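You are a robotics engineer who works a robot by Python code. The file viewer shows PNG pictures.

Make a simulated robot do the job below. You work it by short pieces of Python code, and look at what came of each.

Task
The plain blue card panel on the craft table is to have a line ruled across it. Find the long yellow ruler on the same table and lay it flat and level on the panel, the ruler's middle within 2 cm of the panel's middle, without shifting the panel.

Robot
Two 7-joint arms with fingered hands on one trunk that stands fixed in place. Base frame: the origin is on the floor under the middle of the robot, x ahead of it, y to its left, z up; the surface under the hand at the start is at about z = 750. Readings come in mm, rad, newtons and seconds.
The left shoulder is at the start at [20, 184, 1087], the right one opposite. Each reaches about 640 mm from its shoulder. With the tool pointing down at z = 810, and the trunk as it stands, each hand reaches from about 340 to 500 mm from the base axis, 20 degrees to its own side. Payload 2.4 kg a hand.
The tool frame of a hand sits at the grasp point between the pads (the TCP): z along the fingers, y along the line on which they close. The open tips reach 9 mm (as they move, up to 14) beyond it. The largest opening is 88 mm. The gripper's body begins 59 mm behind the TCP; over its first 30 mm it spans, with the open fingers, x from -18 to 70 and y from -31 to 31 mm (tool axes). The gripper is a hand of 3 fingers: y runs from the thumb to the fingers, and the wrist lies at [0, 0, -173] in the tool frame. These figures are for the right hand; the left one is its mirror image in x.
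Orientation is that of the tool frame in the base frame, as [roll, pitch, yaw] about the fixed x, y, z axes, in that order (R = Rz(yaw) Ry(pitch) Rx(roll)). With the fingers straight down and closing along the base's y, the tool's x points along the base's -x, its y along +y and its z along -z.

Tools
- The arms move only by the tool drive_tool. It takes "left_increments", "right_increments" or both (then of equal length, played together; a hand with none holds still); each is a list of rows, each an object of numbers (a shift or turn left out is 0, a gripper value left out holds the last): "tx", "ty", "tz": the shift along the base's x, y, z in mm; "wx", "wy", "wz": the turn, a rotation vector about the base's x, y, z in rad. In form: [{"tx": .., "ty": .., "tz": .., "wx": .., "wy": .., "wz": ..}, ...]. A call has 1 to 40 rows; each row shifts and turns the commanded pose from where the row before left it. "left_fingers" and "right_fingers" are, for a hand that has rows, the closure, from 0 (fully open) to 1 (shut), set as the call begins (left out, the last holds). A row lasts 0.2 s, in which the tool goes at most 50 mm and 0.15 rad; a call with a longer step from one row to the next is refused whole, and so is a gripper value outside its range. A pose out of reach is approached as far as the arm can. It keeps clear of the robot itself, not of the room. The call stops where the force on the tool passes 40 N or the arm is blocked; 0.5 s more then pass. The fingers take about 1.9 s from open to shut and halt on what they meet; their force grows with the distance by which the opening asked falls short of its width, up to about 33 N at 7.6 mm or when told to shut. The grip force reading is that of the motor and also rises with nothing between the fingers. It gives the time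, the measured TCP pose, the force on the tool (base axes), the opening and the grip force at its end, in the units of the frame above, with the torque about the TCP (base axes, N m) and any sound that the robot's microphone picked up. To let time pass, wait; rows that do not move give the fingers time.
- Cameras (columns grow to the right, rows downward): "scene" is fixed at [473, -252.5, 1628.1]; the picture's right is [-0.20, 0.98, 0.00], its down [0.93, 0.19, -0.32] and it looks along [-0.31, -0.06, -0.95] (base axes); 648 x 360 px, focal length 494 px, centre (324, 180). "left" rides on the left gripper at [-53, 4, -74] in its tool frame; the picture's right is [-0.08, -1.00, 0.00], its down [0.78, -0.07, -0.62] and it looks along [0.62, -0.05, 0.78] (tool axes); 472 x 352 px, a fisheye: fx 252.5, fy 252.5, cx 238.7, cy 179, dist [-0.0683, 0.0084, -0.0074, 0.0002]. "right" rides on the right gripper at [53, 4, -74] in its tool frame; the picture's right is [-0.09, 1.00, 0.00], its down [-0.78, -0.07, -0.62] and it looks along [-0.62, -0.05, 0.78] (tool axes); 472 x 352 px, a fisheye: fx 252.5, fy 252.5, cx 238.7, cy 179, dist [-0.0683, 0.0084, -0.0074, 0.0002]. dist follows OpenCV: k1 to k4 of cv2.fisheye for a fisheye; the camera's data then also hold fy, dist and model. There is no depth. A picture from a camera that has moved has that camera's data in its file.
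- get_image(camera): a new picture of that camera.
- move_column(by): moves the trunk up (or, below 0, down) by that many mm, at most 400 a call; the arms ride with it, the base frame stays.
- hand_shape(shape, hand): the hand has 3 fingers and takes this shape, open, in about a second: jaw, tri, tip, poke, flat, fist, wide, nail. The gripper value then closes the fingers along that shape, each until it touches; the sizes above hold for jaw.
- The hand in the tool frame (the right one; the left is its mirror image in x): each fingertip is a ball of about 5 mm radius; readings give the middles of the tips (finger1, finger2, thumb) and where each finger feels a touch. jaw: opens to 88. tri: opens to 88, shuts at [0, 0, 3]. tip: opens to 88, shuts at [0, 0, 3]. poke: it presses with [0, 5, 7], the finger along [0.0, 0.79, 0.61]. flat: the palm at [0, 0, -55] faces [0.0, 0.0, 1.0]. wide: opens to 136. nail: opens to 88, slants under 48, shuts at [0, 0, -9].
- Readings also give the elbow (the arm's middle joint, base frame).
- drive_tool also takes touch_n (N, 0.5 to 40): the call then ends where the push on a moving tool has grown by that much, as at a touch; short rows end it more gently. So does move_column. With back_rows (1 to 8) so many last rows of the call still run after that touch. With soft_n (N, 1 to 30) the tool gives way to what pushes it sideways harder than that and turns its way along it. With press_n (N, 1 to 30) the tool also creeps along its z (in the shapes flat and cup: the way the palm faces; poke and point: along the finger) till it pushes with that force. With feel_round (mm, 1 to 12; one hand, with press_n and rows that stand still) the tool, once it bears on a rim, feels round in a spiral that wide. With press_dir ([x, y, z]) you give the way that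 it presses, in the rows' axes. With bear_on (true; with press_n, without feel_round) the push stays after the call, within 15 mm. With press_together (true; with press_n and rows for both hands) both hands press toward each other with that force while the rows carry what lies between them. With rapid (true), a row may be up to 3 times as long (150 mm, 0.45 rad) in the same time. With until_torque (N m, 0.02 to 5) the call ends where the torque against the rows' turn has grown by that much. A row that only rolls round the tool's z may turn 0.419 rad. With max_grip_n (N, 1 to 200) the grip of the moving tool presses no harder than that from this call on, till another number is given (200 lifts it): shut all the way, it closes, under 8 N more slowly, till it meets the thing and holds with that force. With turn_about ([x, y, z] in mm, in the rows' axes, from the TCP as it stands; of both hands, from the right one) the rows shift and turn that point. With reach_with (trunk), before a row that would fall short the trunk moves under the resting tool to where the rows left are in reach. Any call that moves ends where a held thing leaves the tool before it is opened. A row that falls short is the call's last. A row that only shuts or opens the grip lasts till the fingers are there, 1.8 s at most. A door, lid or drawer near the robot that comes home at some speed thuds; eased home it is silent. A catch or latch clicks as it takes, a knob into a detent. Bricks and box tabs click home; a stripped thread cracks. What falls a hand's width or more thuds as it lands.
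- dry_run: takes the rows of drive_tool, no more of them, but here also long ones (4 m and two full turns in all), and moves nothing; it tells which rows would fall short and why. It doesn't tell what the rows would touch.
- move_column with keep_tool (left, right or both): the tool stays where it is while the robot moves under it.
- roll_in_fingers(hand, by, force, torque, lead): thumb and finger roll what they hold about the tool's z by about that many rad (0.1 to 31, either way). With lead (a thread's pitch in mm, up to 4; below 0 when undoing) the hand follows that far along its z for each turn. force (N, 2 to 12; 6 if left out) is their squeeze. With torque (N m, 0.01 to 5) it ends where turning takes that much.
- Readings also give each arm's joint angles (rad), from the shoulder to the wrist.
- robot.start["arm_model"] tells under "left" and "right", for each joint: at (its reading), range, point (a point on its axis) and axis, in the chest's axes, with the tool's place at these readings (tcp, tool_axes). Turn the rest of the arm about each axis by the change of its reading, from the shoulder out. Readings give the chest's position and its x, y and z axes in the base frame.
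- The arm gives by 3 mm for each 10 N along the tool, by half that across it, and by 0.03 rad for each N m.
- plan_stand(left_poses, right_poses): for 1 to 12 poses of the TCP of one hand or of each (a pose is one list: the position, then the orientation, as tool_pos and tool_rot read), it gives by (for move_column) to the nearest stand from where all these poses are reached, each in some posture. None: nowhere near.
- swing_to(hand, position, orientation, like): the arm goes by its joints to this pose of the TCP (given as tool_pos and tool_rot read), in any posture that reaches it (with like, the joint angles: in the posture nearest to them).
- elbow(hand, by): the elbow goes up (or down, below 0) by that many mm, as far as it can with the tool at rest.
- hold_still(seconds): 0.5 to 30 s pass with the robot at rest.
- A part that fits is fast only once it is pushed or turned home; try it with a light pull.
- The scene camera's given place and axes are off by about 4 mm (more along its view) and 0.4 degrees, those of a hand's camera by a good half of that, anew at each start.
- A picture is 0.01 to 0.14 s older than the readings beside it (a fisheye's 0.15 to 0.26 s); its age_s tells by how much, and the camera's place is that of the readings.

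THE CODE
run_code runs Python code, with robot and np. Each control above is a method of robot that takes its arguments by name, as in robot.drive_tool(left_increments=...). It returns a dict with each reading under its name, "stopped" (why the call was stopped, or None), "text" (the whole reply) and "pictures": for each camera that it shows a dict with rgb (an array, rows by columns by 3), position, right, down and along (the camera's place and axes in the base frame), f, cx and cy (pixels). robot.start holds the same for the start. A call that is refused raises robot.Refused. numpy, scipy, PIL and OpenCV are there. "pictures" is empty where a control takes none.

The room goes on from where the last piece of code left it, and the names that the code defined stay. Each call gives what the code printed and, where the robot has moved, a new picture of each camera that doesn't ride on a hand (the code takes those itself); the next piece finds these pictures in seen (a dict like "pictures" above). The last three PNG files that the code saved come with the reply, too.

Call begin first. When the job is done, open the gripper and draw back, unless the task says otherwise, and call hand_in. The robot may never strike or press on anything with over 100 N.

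Request:
begin()

```text
The code runs in /workdir/runs/start0.
t: 0.0
left_tool_pos: [272.8, -47.6, 979.4]
left_tool_rot: [3.139, 0.001, -3.141]
left_ft_force: [-0.5, 0.4, 0.8]
left_torque: [0.0, 0.0, 0.01]
left_gripper_width: 88.1
left_finger_force: 0.0
left_shape: jaw
left_fingertips: [[-8.2, 48.5, 2.9], [7.8, 48.4, 3.7], [-0.5, -50.0, 3.2]]
left_joint angles: [2.026, 0.047, 1.361, 1.67, 2.016, 1.36, -0.044]
left_elbow: [235.4, 167.9, 1187.9]
right_tool_pos: [110.0, -451.5, 940.1]
right_tool_rot: [3.142, -0.001, -3.141]
right_ft_force: [1.4, -0.4, -0.1]
right_torque: [-0.01, -0.03, 0.01]
right_gripper_width: 87.8
right_finger_force: 0.2
right_shape: jaw
right_fingertips: [[8.4, 48.6, 3.6], [-8.1, 49.1, 4.2], [0.7, -50.0, 2.8]]
right_joint angles: [2.293, 0.3, -1.401, 2.056, -2.096, 0.955, -0.553]
right_elbow: [190.1, -280.7, 1230.4]
trunk travel left (down, up): [-300.0, 530.0]
chest position: [0.1, -0.6, 1086.7]
chest axes: [[1.0, 0.0, -0.0002], [0.0, 1.0, 0.0001], [0.0002, -0.0001, 1.0]]
at 0 s; pictures: scene
```

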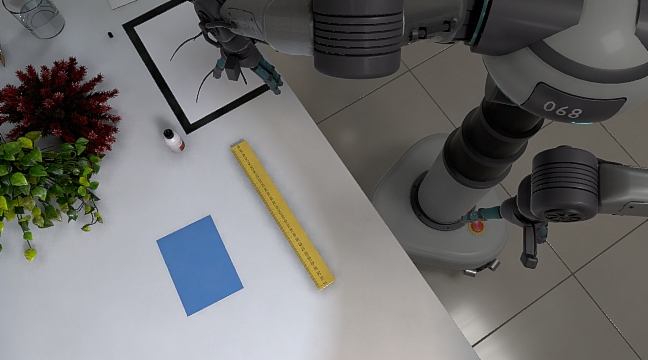

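```python
from PIL import Image
import cv2
print(robot.start.keys())
p=robot.start['pictures']['scene']
print({k:v for k,v in p.items() if k!='rgb'})
im=Image.fromarray(p['rgb']); im.resize((1944,1080),Image.LANCZOS).save('s.png')
for c in ['left','right']:
    r=robot.get_image(camera=c)
    q=r['pictures'][c]
    print({k:v for k,v in q.items() if k!='rgb'})
    Image.fromarray(q['rgb']).resize((944,704),Image.LANCZOS).save(c+'.png')
print(robot.start['arm_model'])
```

```text
dict_keys(['stopped', 'text', 't', 'left_tool_pos', 'left_tool_rot', 'left_ft_force', 'left_torque', 'left_gripper_width', 'left_finger_force', 'left_shape', 'left_fingertips', 'left_joint angles', 'left_elbow', 'right_tool_pos', 'right_tool_rot', 'right_ft_force', 'right_torque', 'right_gripper_width', 'right_finger_force', 'right_shape', 'right_fingertips', 'right_joint angles', 'right_elbow', 'trunk travel left (down, up)', 'chest position', 'chest axes', 'pictures', 'arm_model'])
{'position': array([ 473. , -252.5, 1628.1]), 'right': array([-0.2019,  0.9794,  0.    ]), 'down': array([ 0.9283,  0.1913, -0.3189]), 'along': array([-0.3124, -0.0644, -0.9478]), 'f': 494.5, 'cx': 324.0, 'cy': 180.0, 'age_s': 0.096}
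{'position': array([ 325.3,  -41.1, 1052.8]), 'right': array([ 8.590e-02, -9.963e-01,  3.000e-04]), 'down': array([-0.7808, -0.0672,  0.6212]), 'along': array([-0.619 , -0.0536, -0.7837]), 'f': 252.5, 'cx': 238.7, 'cy': 179.0, 'fy': 252.5, 'dist': array([-0.0683,  0.0084, -0.0074,  0.0002]), 'model': 'fisheye', 'age_s': 0.221}
{'position': array([  57. , -447.4, 1013. ]), 'right': array([8.760e-02, 9.961e-01, 4.000e-04]), 'down': array([ 0.7819, -0.069 ,  0.6196]), 'along': array([ 0.6172, -0.0539, -0.7849]), 'f': 252.5, 'cx': 238.7, 'cy': 179.0, 'fy': 252.5, 'dist': array([-0.0683,  0.0084, -0.0074,  0.0002]), 'model': 'fisheye', 'age_s': 0.237}
{'left': {'at': [2.0265, 0.04695, 1.36101, 1.66976, 2.01568, 1.35979, -0.04451], 'range': [[-1.15192, 2.96706], [-0.40143, 2.56563], [-2.56563, 2.56563], [0.03491, 2.51327], [-2.86234, 2.86234], [-2.00713, 2.00713], [-3.00197, 3.00197]], 'point': [[19.7, 123.3, 0.2], [19.7, 184.5, 0.2], [84.1, 187.8, 31.8], [237.8, 170.1, 101.0], [264.6, 99.8, 97.3], [271.1, -46.9, 65.8], [271.1, -46.9, 10.8]], 'axis': [[0.0, -1.0, 0.0001], [-0.4402, 0.0001, 0.8979], [-0.8969, -0.0469, -0.4398], [0.4218, 0.208, -0.8825], [-0.0436, 0.9769, 0.2094], [0.999, 0.0445, 0.0004], [-0.0004, 0.0002, 1.0]], 'slides': [False, False, False, False, False, False, False], 'tcp': [271.2, -46.9, -107.2], 'tool_axes': [[-1.0, 0.0, -0.0004], [0.0, 1.0, -0.0002], [0.0004, -0.0002, -1.0]]}, 'right': {'at': [2.29249, 0.29967, -1.40132, 2.0567, -2.09579, 0.95539, -0.55292], 'range': [[-1.15192, 2.96706], [-0.40143, 2.56563], [-2.56563, 2.56563], [0.03491, 2.51327], [-2.86234, 2.86234], [-2.00713, 2.00713], [-3.00197, 3.00197]], 'point': [[19.7, -123.0, 0.3], [19.7, -184.2, 0.3], [71.2, -205.4, 45.6], [188.5, -279.5, 142.9], [173.4, -346.9, 112.9], [108.9, -451.3, 26.3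], [108.9, -451.3, -28.7]], 'axis': [[0.0, -1.0, 0.0001], [0.6608, -0.0001, -0.7505], [0.7171, -0.2952, 0.6314], [0.6887, 0.161, -0.7069], [-0.4295, -0.6949, -0.5767], [0.8507, -0.5257, 0.0], [-0.0004, -0.0006, -1.0]], 'slides': [False, False, False, False, False, False, False], 'tcp': [108.9, -451.4, -146.8], 'tool_axes': [[-1.0, 0.0006, 0.0004], [0.0006, 1.0, -0.0006], [-0.0004, -0.0006, -1.0]]}}
at 0 s; pictures: s.png, left.png, right.png
```

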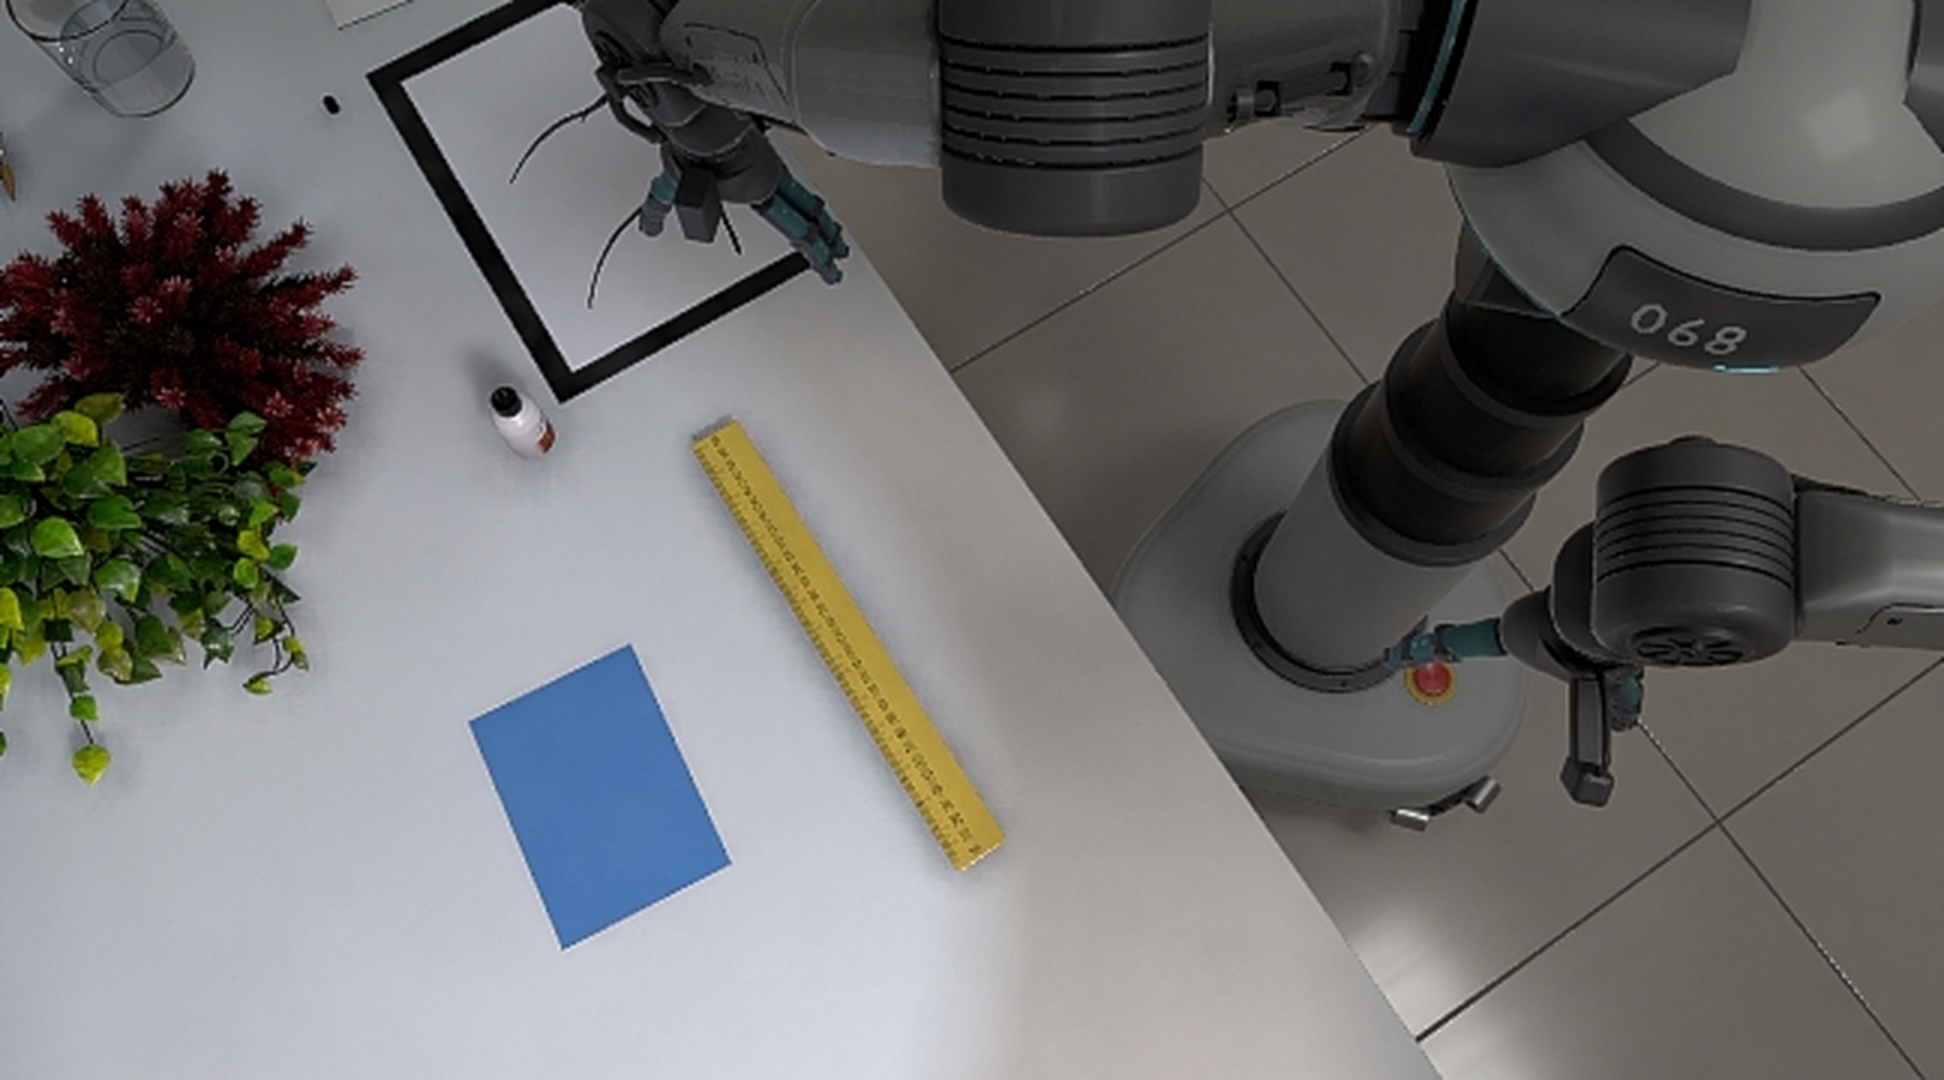

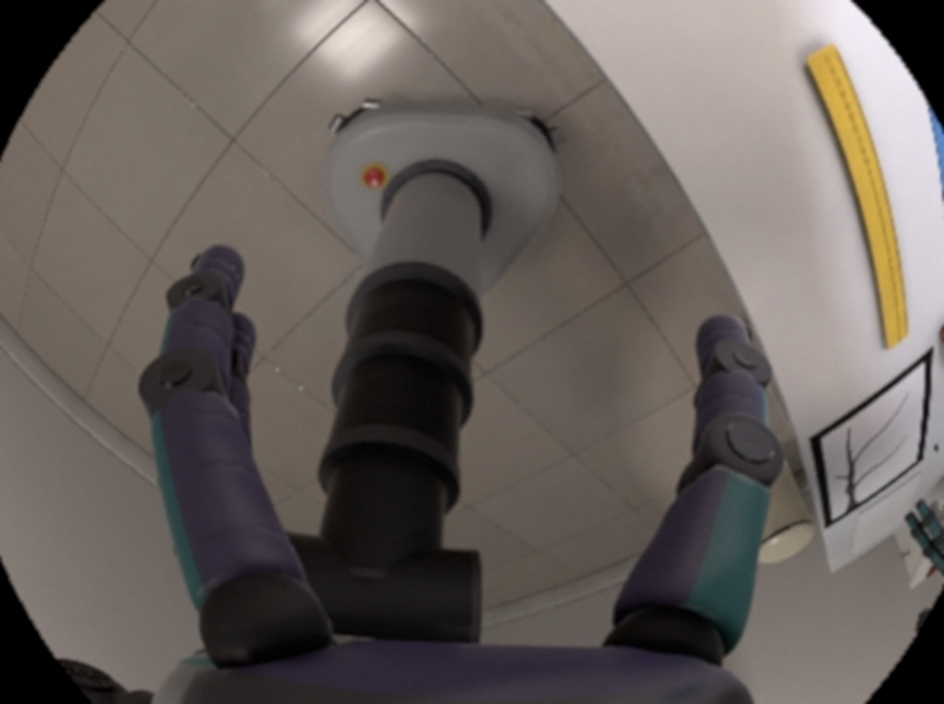

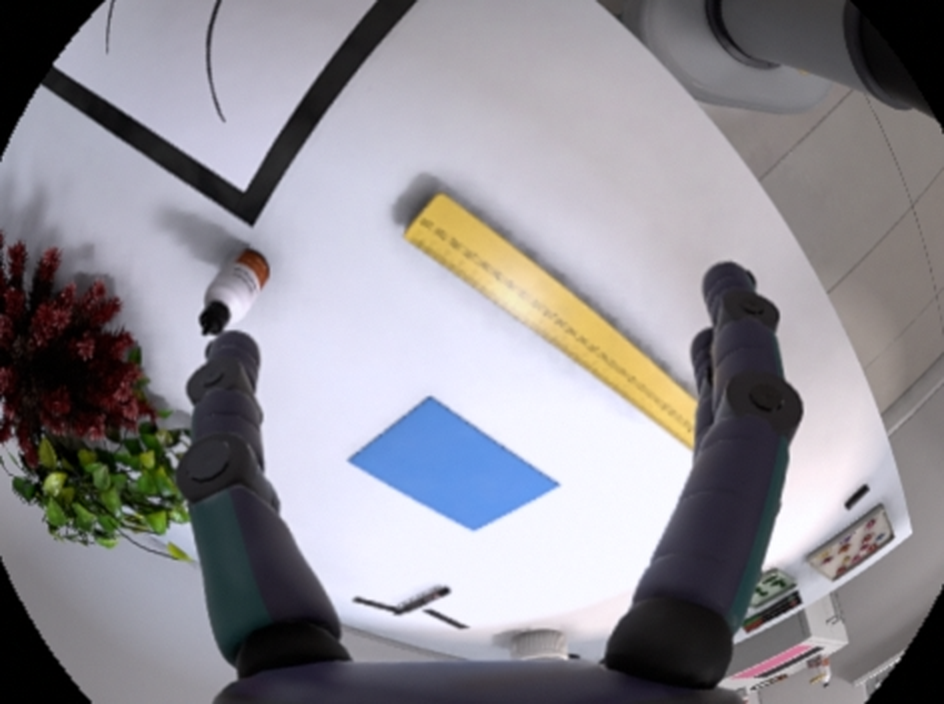

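```python
from scipy.spatial.transform import Rotation as Rot
def ray(p,u,v):
    if p.get('model')=='fisheye':
        K=np.array([[p['f'],0,p['cx']],[0,p['fy'],p['cy']],[0,0,1.]])
        xd=(u-p['cx'])/p['f']; yd=(v-p['cy'])/p['fy']
        td=np.hypot(xd,yd); th=td
        k=p['dist']
        for i in range(30):
            th=td/(1+k[0]*th**2+k[1]*th**4+k[2]*th**6+k[3]*th**8)
        s=np.sin(th)/max(td,1e-9)
        d=np.array([xd*s,yd*s,np.cos(th)])
    else:
        d=np.array([(u-p['cx'])/p['f'],(v-p['cy'])/p['f'],1.])
    d=d[0]*p['right']+d[1]*p['down']+d[2]*p['along']
    return d/np.linalg.norm(d)
def onz(p,u,v,z):
    d=ray(p,u,v); return p['position']+d*(z-p['position'][2])/d[2]
def proj(p,X):
    X=np.array(X,float)-p['position']
    c=np.array([X@p['right'],X@p['down'],X@p['along']])
    if p.get('model')=='fisheye':
        r=np.hypot(c[0],c[1]); th=np.arctan2(r,c[2]); k=p['dist']
        td=th*(1+k[0]*th**2+k[1]*th**4+k[2]*th**6+k[3]*th**8)
        return np.array([p['cx']+p['f']*td*c[0]/r,p['cy']+p['fy']*td*c[1]/r])
    return np.array([p['cx']+p['f']*c[0]/c[2],p['cy']+p['f']*c[1]/c[2]])
def tri(obs):
    A=np.zeros((3,3));b=np.zeros(3)
    for p,u,v in obs:
        d=ray(p,u,v);M=np.eye(3)-np.outer(d,d);A+=M;b+=M@p['position']
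    X=np.linalg.solve(A,b)
    return X,[np.round(proj(p,X)-[u,v],1) for p,u,v in obs]
def crop(p,x0,y0,x1,y1,s,name):
    Image.fromarray(p['rgb'][y0:y1,x0:x1]).resize(((x1-x0)*s,(y1-y0)*s),Image.BICUBIC).save(name)
np.set_printoptions(precision=2,suppress=True)
S0=p; R0=q
def s3(x,y): return ((x+.5)/3-.5,(y+.5)/3-.5)
def s2(x,y): return ((x+.5)/2-.5,(y+.5)/2-.5)
for a,b in [((470,722),(348,461)),((631,645),(431,396)),((732,863),(560,485)),((563,950),(475,530)),((693,445),(403,237)),((737,420),(441,193)),((561,403),(252,226))]:
    print(tri([(S0,*s3(*a)),(R0,*s2(*b))]), onz(S0,*s3(*a),750))
for a in [(960,871),(1005,841)]: print(onz(S0,*s3(*a),755))
crop(S0,215,125,355,305,6,'a.png')
crop(R0,170,70,370,270,5,'b.png')
```

```text
(array([ 357.5 , -581.58,  754.78]), [array([0.6, 0.2]), array([-0.6,  0.2])]) [ 356.7  -584.57  750.  ]
(array([ 291.93, -501.49,  753.19]), [array([0.3, 0. ]), array([-0.4,  0.1])]) [ 291.27 -503.01  750.  ]
(array([ 405.59, -408.18,  752.95]), [array([ 0.5, -0. ]), array([-0.5,  0.2])]) [ 405.56 -409.63  750.  ]
(array([ 472.26, -488.85,  752.08]), [array([1.4, 0.2]), array([-1.2,  0.4])]) [ 472.43 -491.87  750.  ]
(array([ 163.2 , -495.78,  769.01]), [array([-0.4, -0.1]), array([ 0.8, -0.2])]) [ 156.33 -500.29  750.  ]
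(array([ 140.86, -473.06,  767.91]), [array([-0.3, -0. ]), array([ 0.5, -0.2])]) [ 133.88 -477.13  750.  ]
(array([ 147.64, -588.92,  756.56]), [array([-0.1, -0.1]), array([ 0.2, -0. ])]) [ 145.26 -591.25  750.  ]
[ 383.75 -278.58  755.  ]
[ 361.71 -256.46  755.  ]
at 0 s; pictures: a.png, b.png
```

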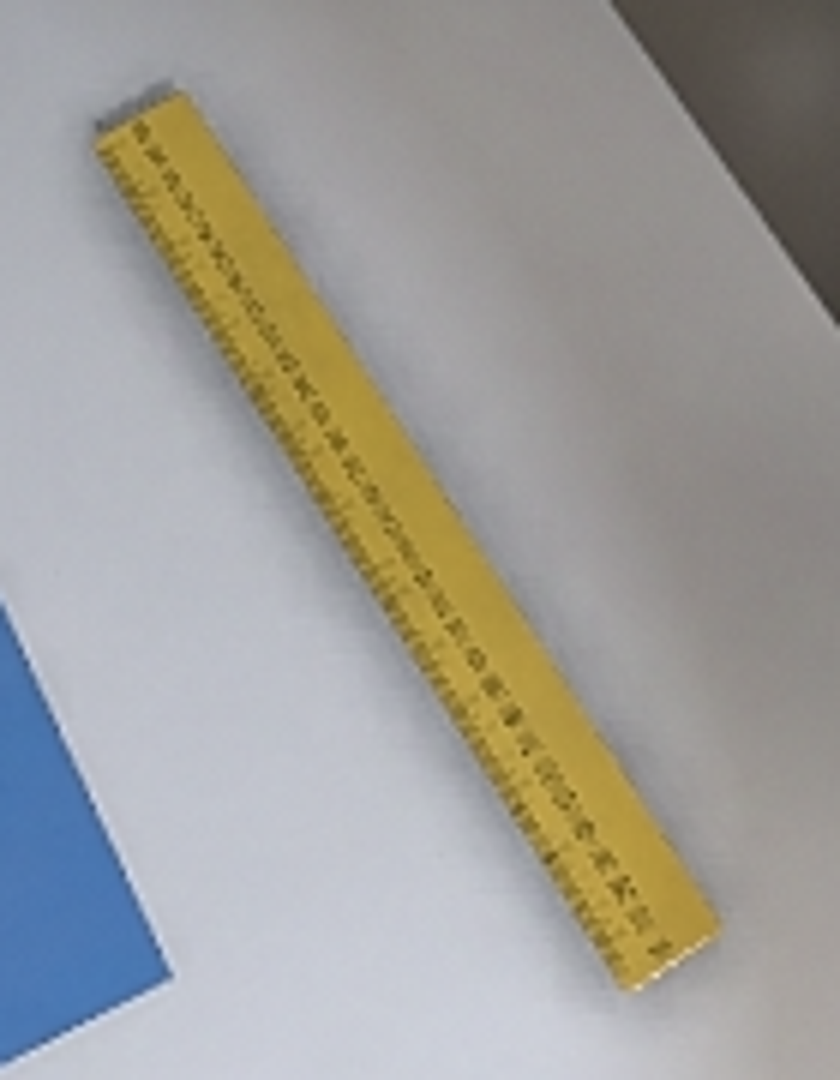

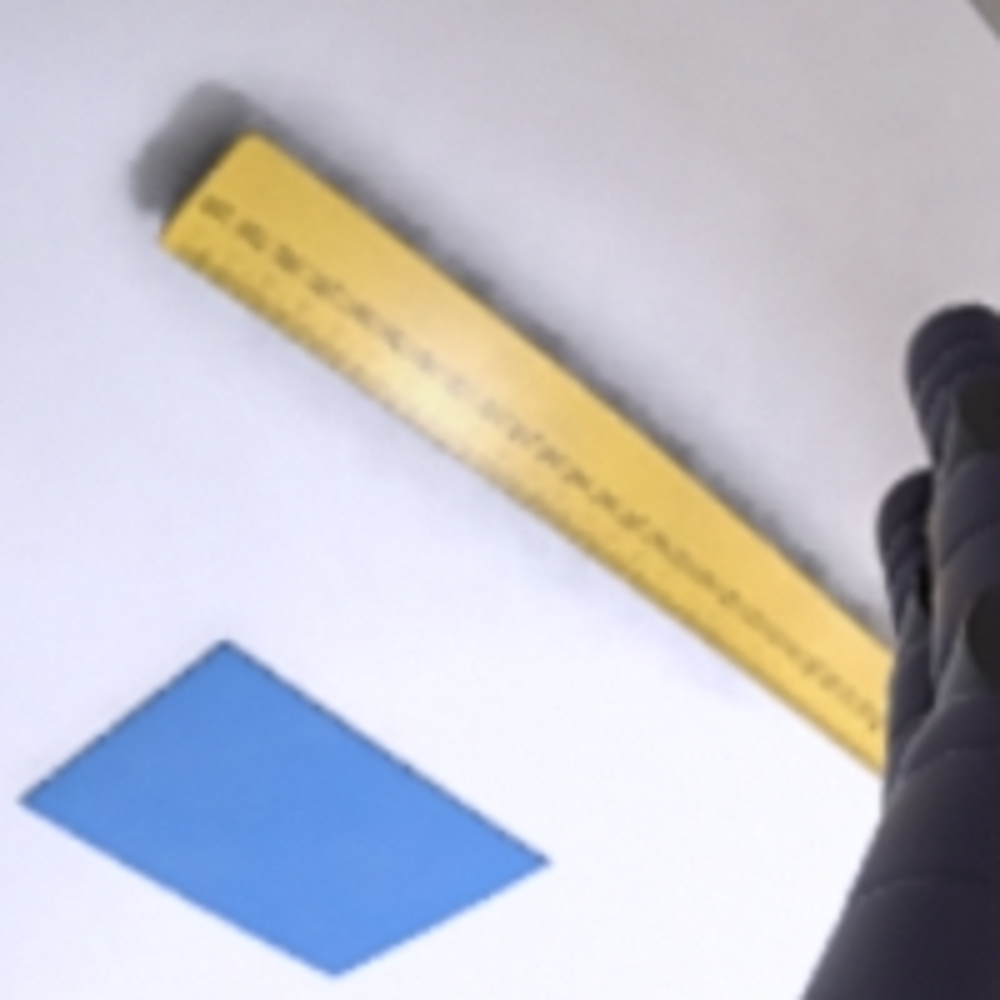

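```python
L0=robot.get_image(camera='left')['pictures']['left']
crop(L0,380,10,472,190,6,'a.png')
for a in [(860,245),(1440,1078)]: print('edge',onz(S0,*s3(*a),752))
print('glue',onz(S0,*s3(535,440),752))
def rpy(R): return Rot.from_matrix(R).as_euler('xyz')
Rdown=np.diag([-1.,1,-1])
def Rz(a): return Rot.from_euler('z',a,degrees=True).as_matrix()
def Ry(a): return Rot.from_euler('y',a,degrees=True).as_matrix()
def Rx(a): return Rot.from_euler('x',a,degrees=True).as_matrix()
for yaw in [45,0,-45,-90,-135]:
  for P in [[263,-376,760],[382,-495,760],[370,-483,760]]:
    r=robot.plan_stand(right_poses=[P+list(rpy(Rz(yaw)@Rdown))])
    print(yaw,P,r['text'])
```

```text
edge [  -4.84 -428.05  752.  ]
edge [440.1    5.54 752.  ]
glue [ 174.07 -599.3   752.  ]
45 [263, -376, 760] by: 0.0
45 [382, -495, 760] by: None
45 [370, -483, 760] by: None
0 [263, -376, 760] by: 0.0
0 [382, -495, 760] by: None
0 [370, -483, 760] by: None
-45 [263, -376, 760] by: 0.0
-45 [382, -495, 760] by: None
-45 [370, -483, 760] by: None
-90 [263, -376, 760] by: 0.0
-90 [382, -495, 760] by: None
-90 [370, -483, 760] by: None
-135 [263, -376, 760] by: 0.0
-135 [382, -495, 760] by: None
-135 [370, -483, 760] by: None
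at 0 s; pictures: scene, a.png
```

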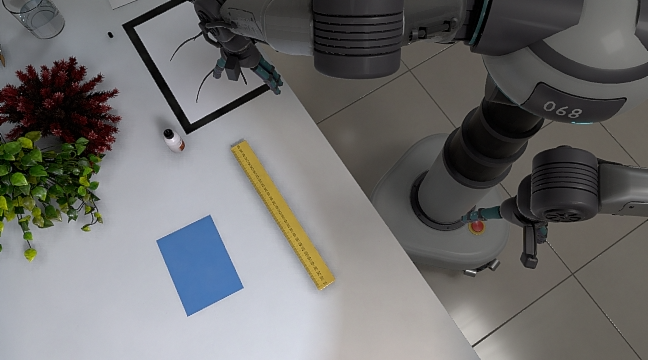

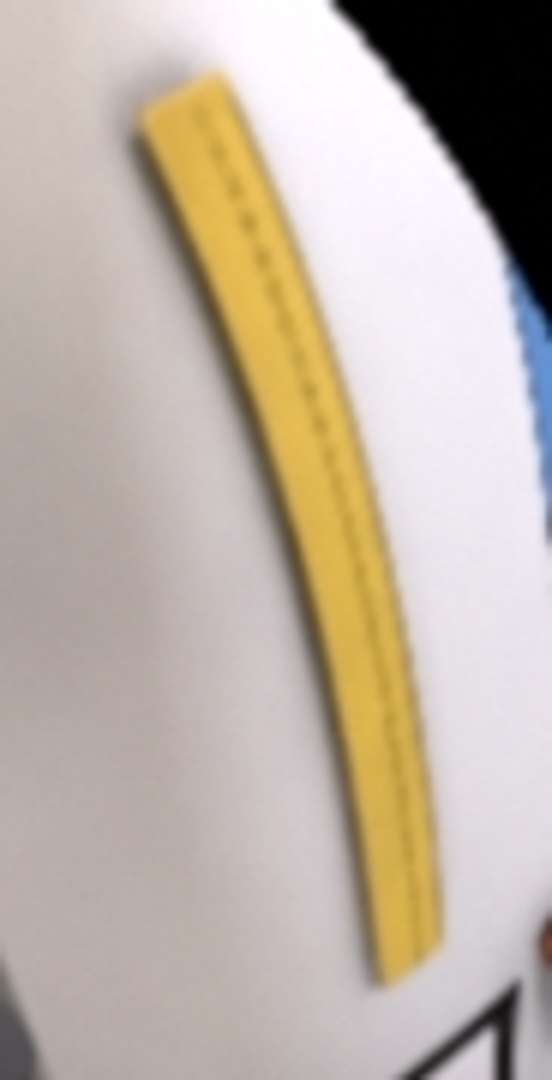

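```python
last=robot.hold_still(seconds=0.5)
def pose(r=None,h='right'):
    r=r or last
    return np.array(r[h+'_tool_pos'],float),Rot.from_euler('xyz',r[h+'_tool_rot']).as_matrix()
def rows_to(P,R,P0=None,R0_=None,step=25,astep=0.1,h='right'):
    if P0 is None: P0,R0_=pose(h=h)
    d=np.array(P,float)-P0; w=Rot.from_matrix(R@R0_.T).as_rotvec()
    n=int(max(1,np.ceil(np.linalg.norm(d)/step),np.ceil(np.linalg.norm(w)/astep)))
    return [dict(tx=float(d[0]/n),ty=float(d[1]/n),tz=float(d[2]/n),wx=float(w[0]/n),wy=float(w[1]/n),wz=float(w[2]/n)) for i in range(n)]
def show(r,h='right'):
    print('stopped',r['stopped'],{k:r[k] for k in r if k.startswith(h) or k in('t','chest position')})
def go(P,R,step=25,astep=0.1,h='right',**kw):
    global last
    last=robot.drive_tool(**{h+'_increments':rows_to(P,R,step=step,astep=astep,h=h)},**kw)
    show(last,h); return last
def shot(name,c='right',s=2):
    q=robot.get_image(camera=c)['pictures'][c]
    Image.fromarray(q['rgb']).resize((q['rgb'].shape[1]*s,q['rgb'].shape[0]*s),Image.BICUBIC).save(name)
    return q
for P in ([200,-320,860],[200,-320,820],[220,-335,830]):
    print(robot.dry_run(right_increments=rows_to(P,Rz(-45)@Rdown))['text'])
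```

```text
every row is in reach
right fingertips at the last pose, as now bent (base frame): [[228.0, -280.0, 856.0], [239.0, -291.0, 856.0], [163.0, -356.0, 857.0]]
every row is in reach
right fingertips at the last pose, as now bent (base frame): [[228.0, -280.0, 816.0], [239.0, -291.0, 816.0], [163.0, -356.0, 817.0]]
every row is in reach
right fingertips at the last pose, as now bent (base frame): [[249.0, -294.0, 825.0], [260.0, -306.0, 825.0], [184.0, -370.0, 826.0]]
at 1 s; pictures: scene
```

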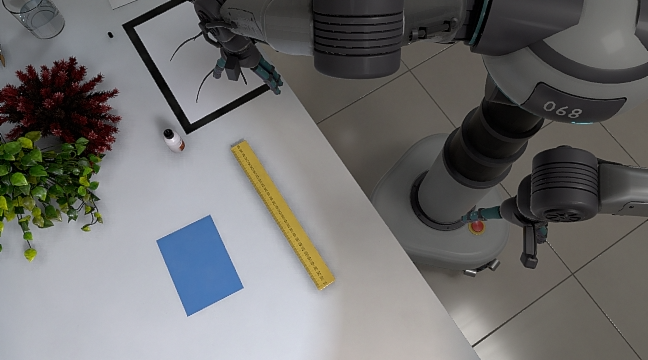

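```python
go([185,-300,860],Rz(-45)@Rdown)
R1=shot('r1.png')
go([165,-280,805],Rz(-45)@Rdown)
R2=shot('r2.png')
```

```text
stopped None {'t': 2.5, 'right_tool_pos': [185.2, -300.4, 857.6], 'right_tool_rot': [-3.138, -0.001, 2.354], 'right_ft_force': [-0.3, 0.1, 0.0], 'right_torque': [-0.02, -0.04, -0.02], 'right_gripper_width': 87.8, 'right_finger_force': 0.1, 'right_shape': 'jaw', 'right_fingertips': [[8.4, 48.6, 3.6], [-8.1, 49.1, 4.2], [0.7, -50.0, 2.8]], 'right_joint angles': [2.115, -0.194, -0.789, 2.438, -1.457, 0.747, 0.286], 'right_elbow': [233.7, -154.6, 1194.8], "right joints allow a turn about the tool's z of": [6.283, -2.269], 'chest position': [0.1, -0.4, 1086.7]}
stopped None {'t': 3.5, 'right_tool_pos': [164.9, -280.3, 806.2], 'right_tool_rot': [3.142, 0.0, 2.356], 'right_ft_force': [0.0, 0.0, 0.2], 'right_torque': [-0.02, 0.01, 0.02], 'right_gripper_width': 87.8, 'right_finger_force': 0.0, 'right_shape': 'jaw', 'right_fingertips': [[8.4, 48.6, 3.6], [-8.1, 49.1, 4.2], [0.7, -50.0, 2.8]], 'right_joint angles': [1.895, -0.182, -0.648, 2.461, -1.038, 0.798, 0.014], 'right_elbow': [254.3, -156.5, 1141.7], "right joints allow a turn about the tool's z of": [5.934, -0.349], 'chest position': [0.1, -0.5, 1086.7]}
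at 4 s; pictures: scene, r1.png, r2.png
```

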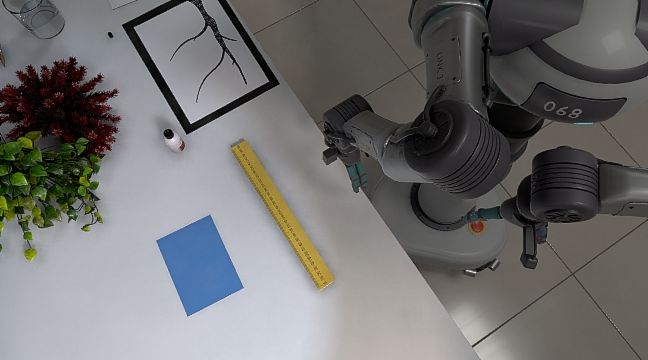

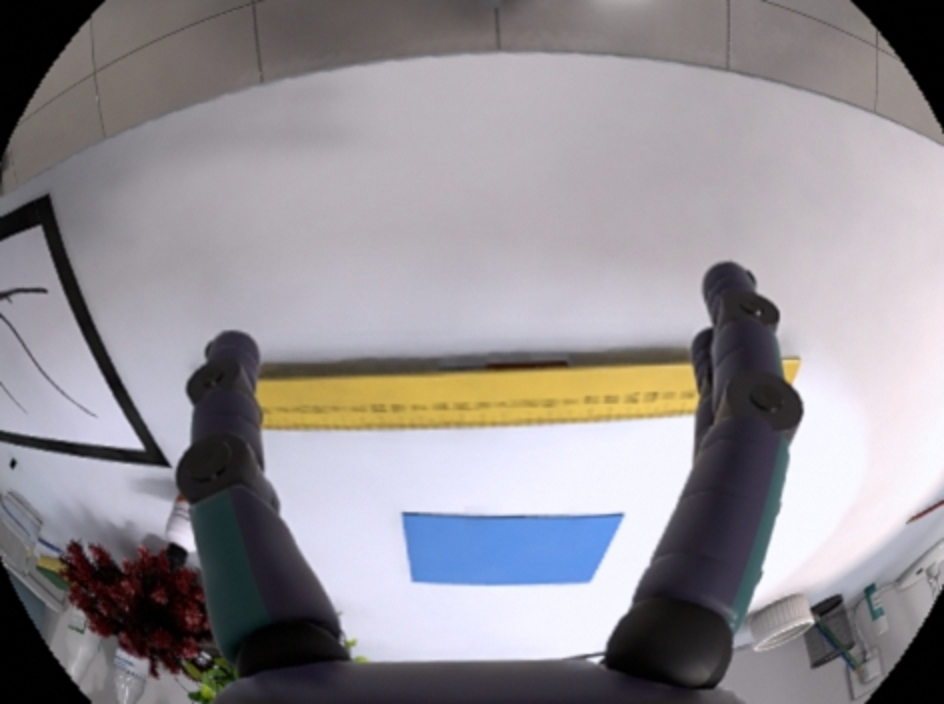

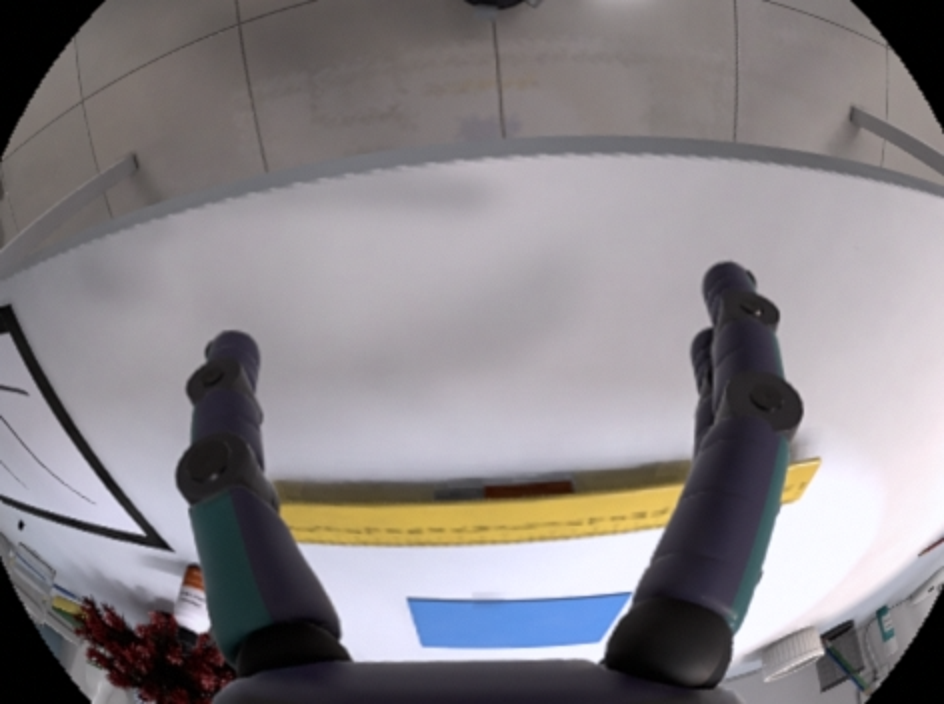

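```python
def cropg(p,x0,y0,x1,y1,s,name,g=0.6):
    a=(255*(p['rgb'][y0:y1,x0:x1]/255.)**g).astype(np.uint8)
    Image.fromarray(a).resize(((x1-x0)*s,(y1-y0)*s),Image.BICUBIC).save(name)
cropg(R2,130,215,420,290,5,'a.png')
cropg(R1,120,160,410,235,5,'b.png')
Rv=Rz(-45)@Ry(-25)@Rdown
print(Rv[:,2])
for P,R in (([165,-280,775],Rz(-45)@Rdown),([190,-305,775],Rv),([200,-315,775],Rv)):
    print(robot.dry_run(right_increments=rows_to(P,R))['text'])
```

```text
[ 0.3  -0.3  -0.91]
every row is in reach
right fingertips at the last pose, as now bent (base frame): [[193.0, -239.0, 772.0], [204.0, -250.0, 772.0], [129.0, -315.0, 773.0]]
every row is in reach
right fingertips at the last pose, as now bent (base frame): [[220.0, -266.0, 769.0], [230.0, -276.0, 776.0], [155.0, -341.0, 773.0]]
every row is in reach
right fingertips at the last pose, as now bent (base frame): [[230.0, -276.0, 769.0], [240.0, -286.0, 776.0], [165.0, -351.0, 773.0]]
at 4 s; pictures: scene, a.png, b.png
```

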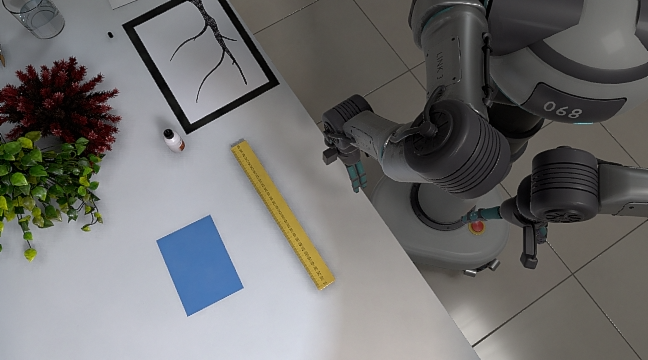

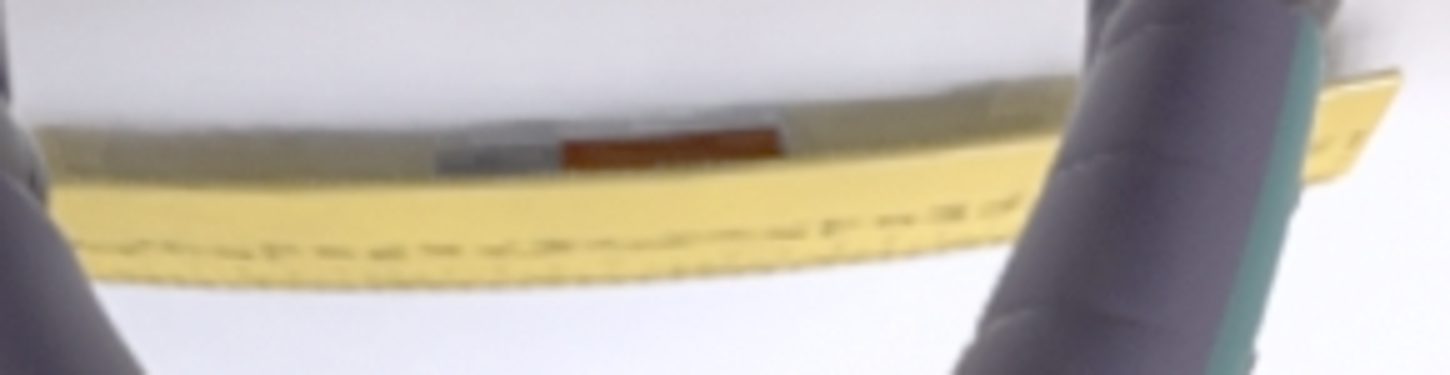

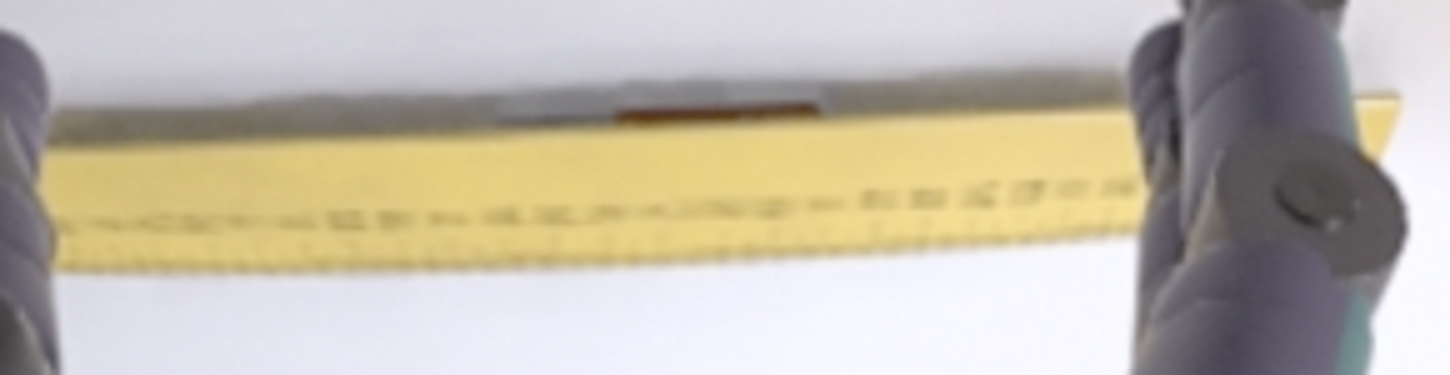

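```python
go([195,-310,790],Rv)
R3=shot('r3.png')
cropg(R3,130,130,420,260,5,'a.png',0.7)
```

```text
stopped None {'t': 5.0, 'right_tool_pos': [194.0, -309.0, 791.7], 'right_tool_rot': [3.139, 0.438, 2.355], 'right_ft_force': [0.2, 0.4, 0.5], 'right_torque': [0.0, -0.01, 0.01], 'right_gripper_width': 87.8, 'right_finger_force': 0.1, 'right_shape': 'jaw', 'right_fingertips': [[8.4, 48.6, 3.6], [-8.1, 49.1, 4.2], [0.7, -50.0, 2.8]], 'right_joint angles': [1.735, -0.195, -0.52, 2.484, -0.223, 1.014, -0.464], 'right_elbow': [257.2, -152.6, 1103.0], "right joints allow a turn about the tool's z of": [5.585, -0.175], 'chest position': [-0.9, 0.4, 1087.5]}
at 5 s; pictures: scene, r3.png, a.png
```

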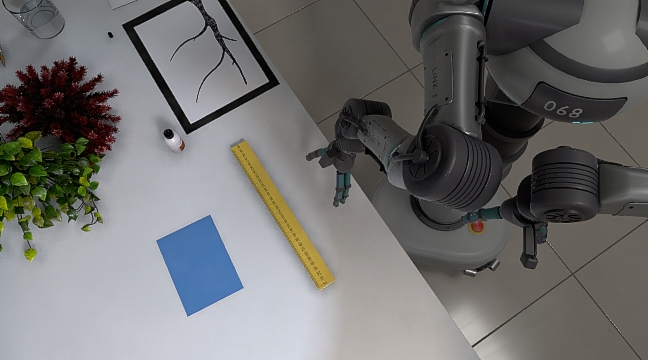

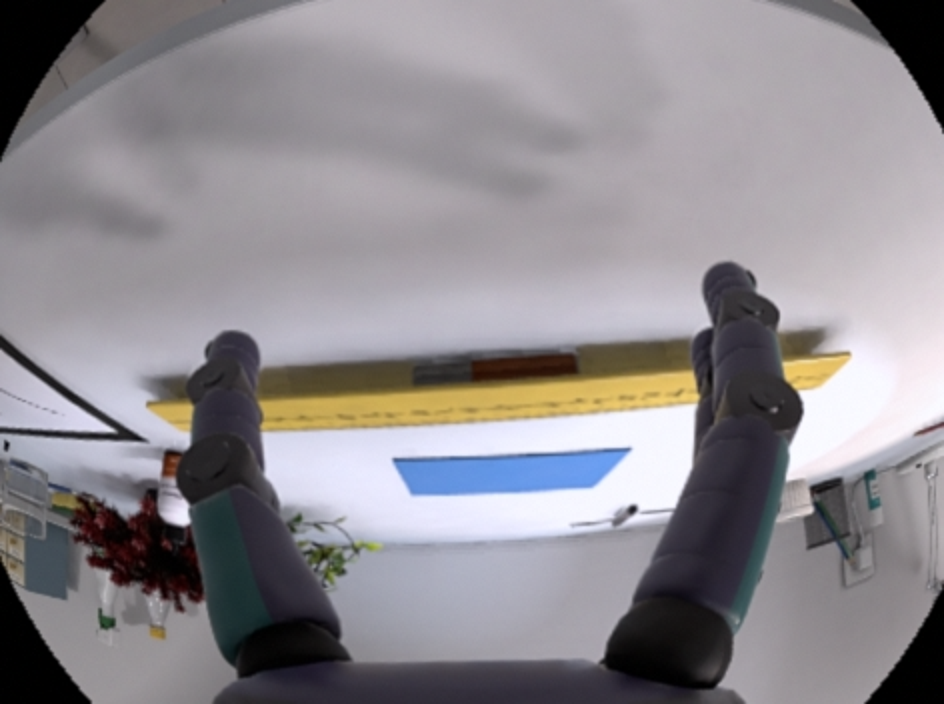

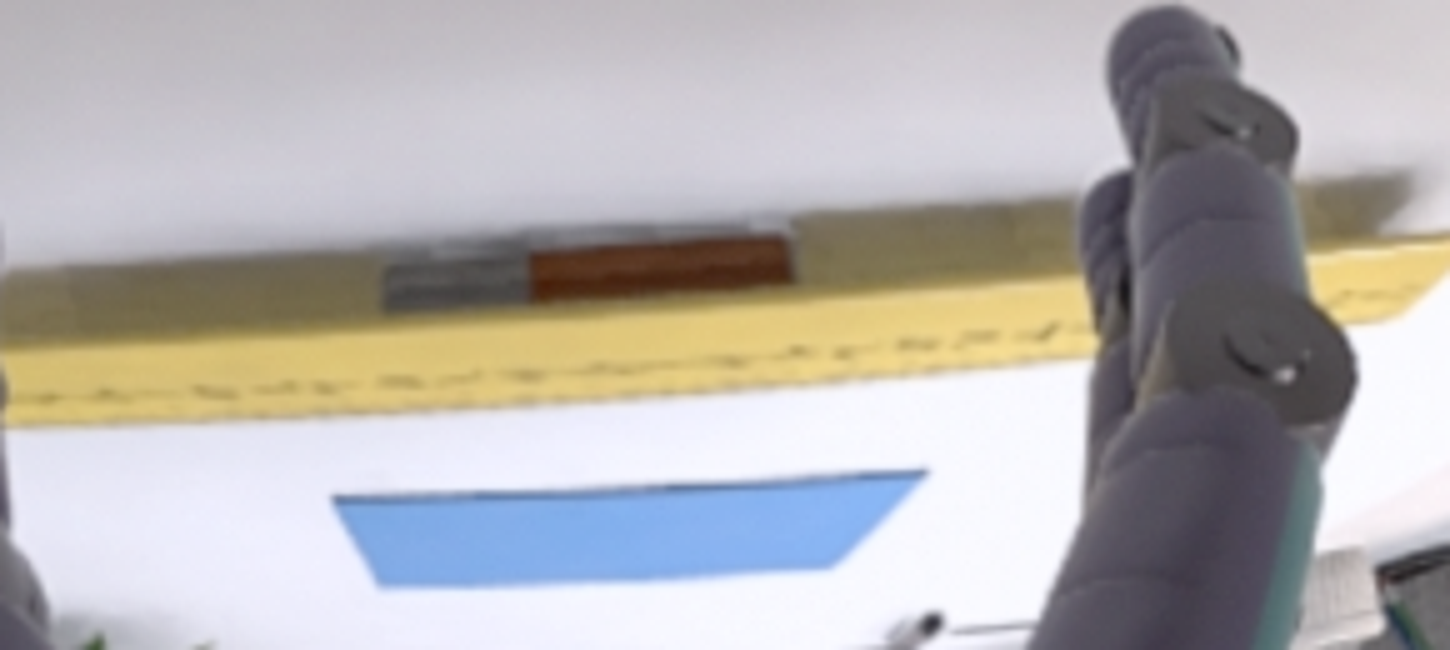

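```python
def c5(x,y,x0,y0,s=5): return ((x+.5)/s-.5+x0,(y+.5)/s-.5+y0)
pan={'nl':[(R0,*s2(431,396)),(R1,*s2(402,513)),(R2,*s2(407,597)),(R3,*s2(392,458))],
'nr':[(R0,*s2(560,485)),(R1,*s2(624,513)),(R2,*s2(631,592)),(R3,*s2(631,447))],
'fl':[(R0,*s2(348,461)),(R1,*s2(412,581)),(R2,*s2(422,646)),(R3,*s2(411,494))],
'fr':[(R0,*s2(475,530)),(R1,*s2(591,581)),(R2,*s2(600,641)),(R3,*s2(593,487))]}
sc={'nl':(631,645),'nr':(732,863),'fl':(470,722),'fr':(563,950)}
for k in pan: print(k,tri(pan[k]),'\n   ',tri(pan[k]+[(S0,*s3(*sc[k]))]))
print('er L',tri([(R3,*c5(530,254,130,130)),(R2,*c5(562,143,130,215)),(R1,*c5(617,109,120,160))]))
print('er R',tri([(R3,*c5(790,235,130,130)),(R2,*c5(780,127,130,215)),(R1,*c5(820,101,120,160))]))
print(onz(R3,*c5(530,254,130,130),750),onz(R3,*c5(790,235,130,130),750),onz(R3,*c5(385,265,130,130),750))
print('ruler nr',tri([(R3,*s2(851,353)),(R2,*s2(821,459)),(R1,*s2(801,358)),(S0,*c5(722,932,215,125,6))]))
print('ruler nl',tri([(R3,*s2(146,404)),(R0,*c5(252,128,170,70)),(S0,*c5(186,88,215,125,6))]))
print('ruler fl',tri([(R0,*c5(157,238,170,70)),(S0,*c5(92,145,215,125,6))]))
print('ruler fr',tri([(R3,*s2(821,387)),(R2,*s2(797,502)),(S0,*c5(628,993,215,125,6))]))
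cropg(R3,390,155,440,205,16,'a.png',1)
cropg(R3,60,175,110,225,16,'b.png',1)
cropg(R3,190,165,310,225,10,'c.png',0.8)
```

```text
nl (array([ 290.38, -499.32,  751.33]), [array([ 1.1, -1.7]), array([1.3, 2.3]), array([-0.9,  3.4]), array([-0.4, -4.4])]) 
    (array([ 291.4 , -501.05,  750.51]), [array([-0. , -1.5]), array([1.3, 2.6]), array([-1. ,  3.4]), array([-0.4, -4.6]), array([1. , 0.2])])
nr (array([ 403.57, -406.34,  751.66]), [array([ 0.5, -1.2]), array([1.3, 1.2]), array([-1. ,  3.3]), array([-0.1, -3.5])]) 
    (array([ 405.39, -407.59,  750.78]), [array([-0.3, -0.9]), array([1.2, 1.5]), array([-1.1,  3.3]), array([-0.2, -3.7]), array([1.1, 0.1])])
fl (array([ 354.6 , -578.32,  753.3 ]), [array([ 0.9, -1.7]), array([2.8, 2.3]), array([-1.8,  2.4]), array([-1. , -3.3])]) 
    (array([ 356.87, -581.56,  751.98]), [array([-0.4, -1.4]), array([2.9, 2.6]), array([-1.7,  2.4]), array([-0.9, -3.6]), array([1.2, 0.2])])
fr (array([ 465.79, -484.43,  754.  ]), [array([ 0.8, -0.6]), array([2.3, 0.9]), array([-2.3,  3. ]), array([-0.5, -3.5])]) 
    (array([ 471.55, -488.31,  751.7 ]), [array([-0.9,  0. ]), array([2.5, 1.3]), array([-2.1,  2.9]), array([-0.4, -4. ]), array([ 1.9, -0.2])])
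er L (array([ 239.5 , -361.89,  760.36]), [array([ 2.3, -3.1]), array([0.6, 4.2]), array([-2.4, -1.7])])
er R (array([ 266.78, -339.03,  758.31]), [array([ 2.6, -3.5]), array([0.5, 4.5]), array([-2.5, -1.6])])
[ 254.98 -382.25  750.  ] [ 283.19 -353.53  750.  ] [ 239.15 -398.61  750.  ]
ruler nr (array([ 362.18, -254.52,  762.38]), [array([ 0.6, -3.8]), array([-0.9,  4.9]), array([-0.5, -0.5]), array([ 0.9, -0. ])])
ruler nl (array([ 140.93, -473.02,  767.57]), [array([-2. , -0.6]), array([0.8, 0.8]), array([-0.5,  0.5])])
ruler fl (array([ 163.63, -497.19,  765.35]), [array([ 0.2, -0.1]), array([-0.1, -0. ])])
ruler fr (array([ 384.55, -277.6 ,  764.17]), [array([-0.4, -3.7]), array([-0.2,  3.9]), array([ 0.8, -0.1])])
at 5 s; pictures: a.png, b.png, c.png
```

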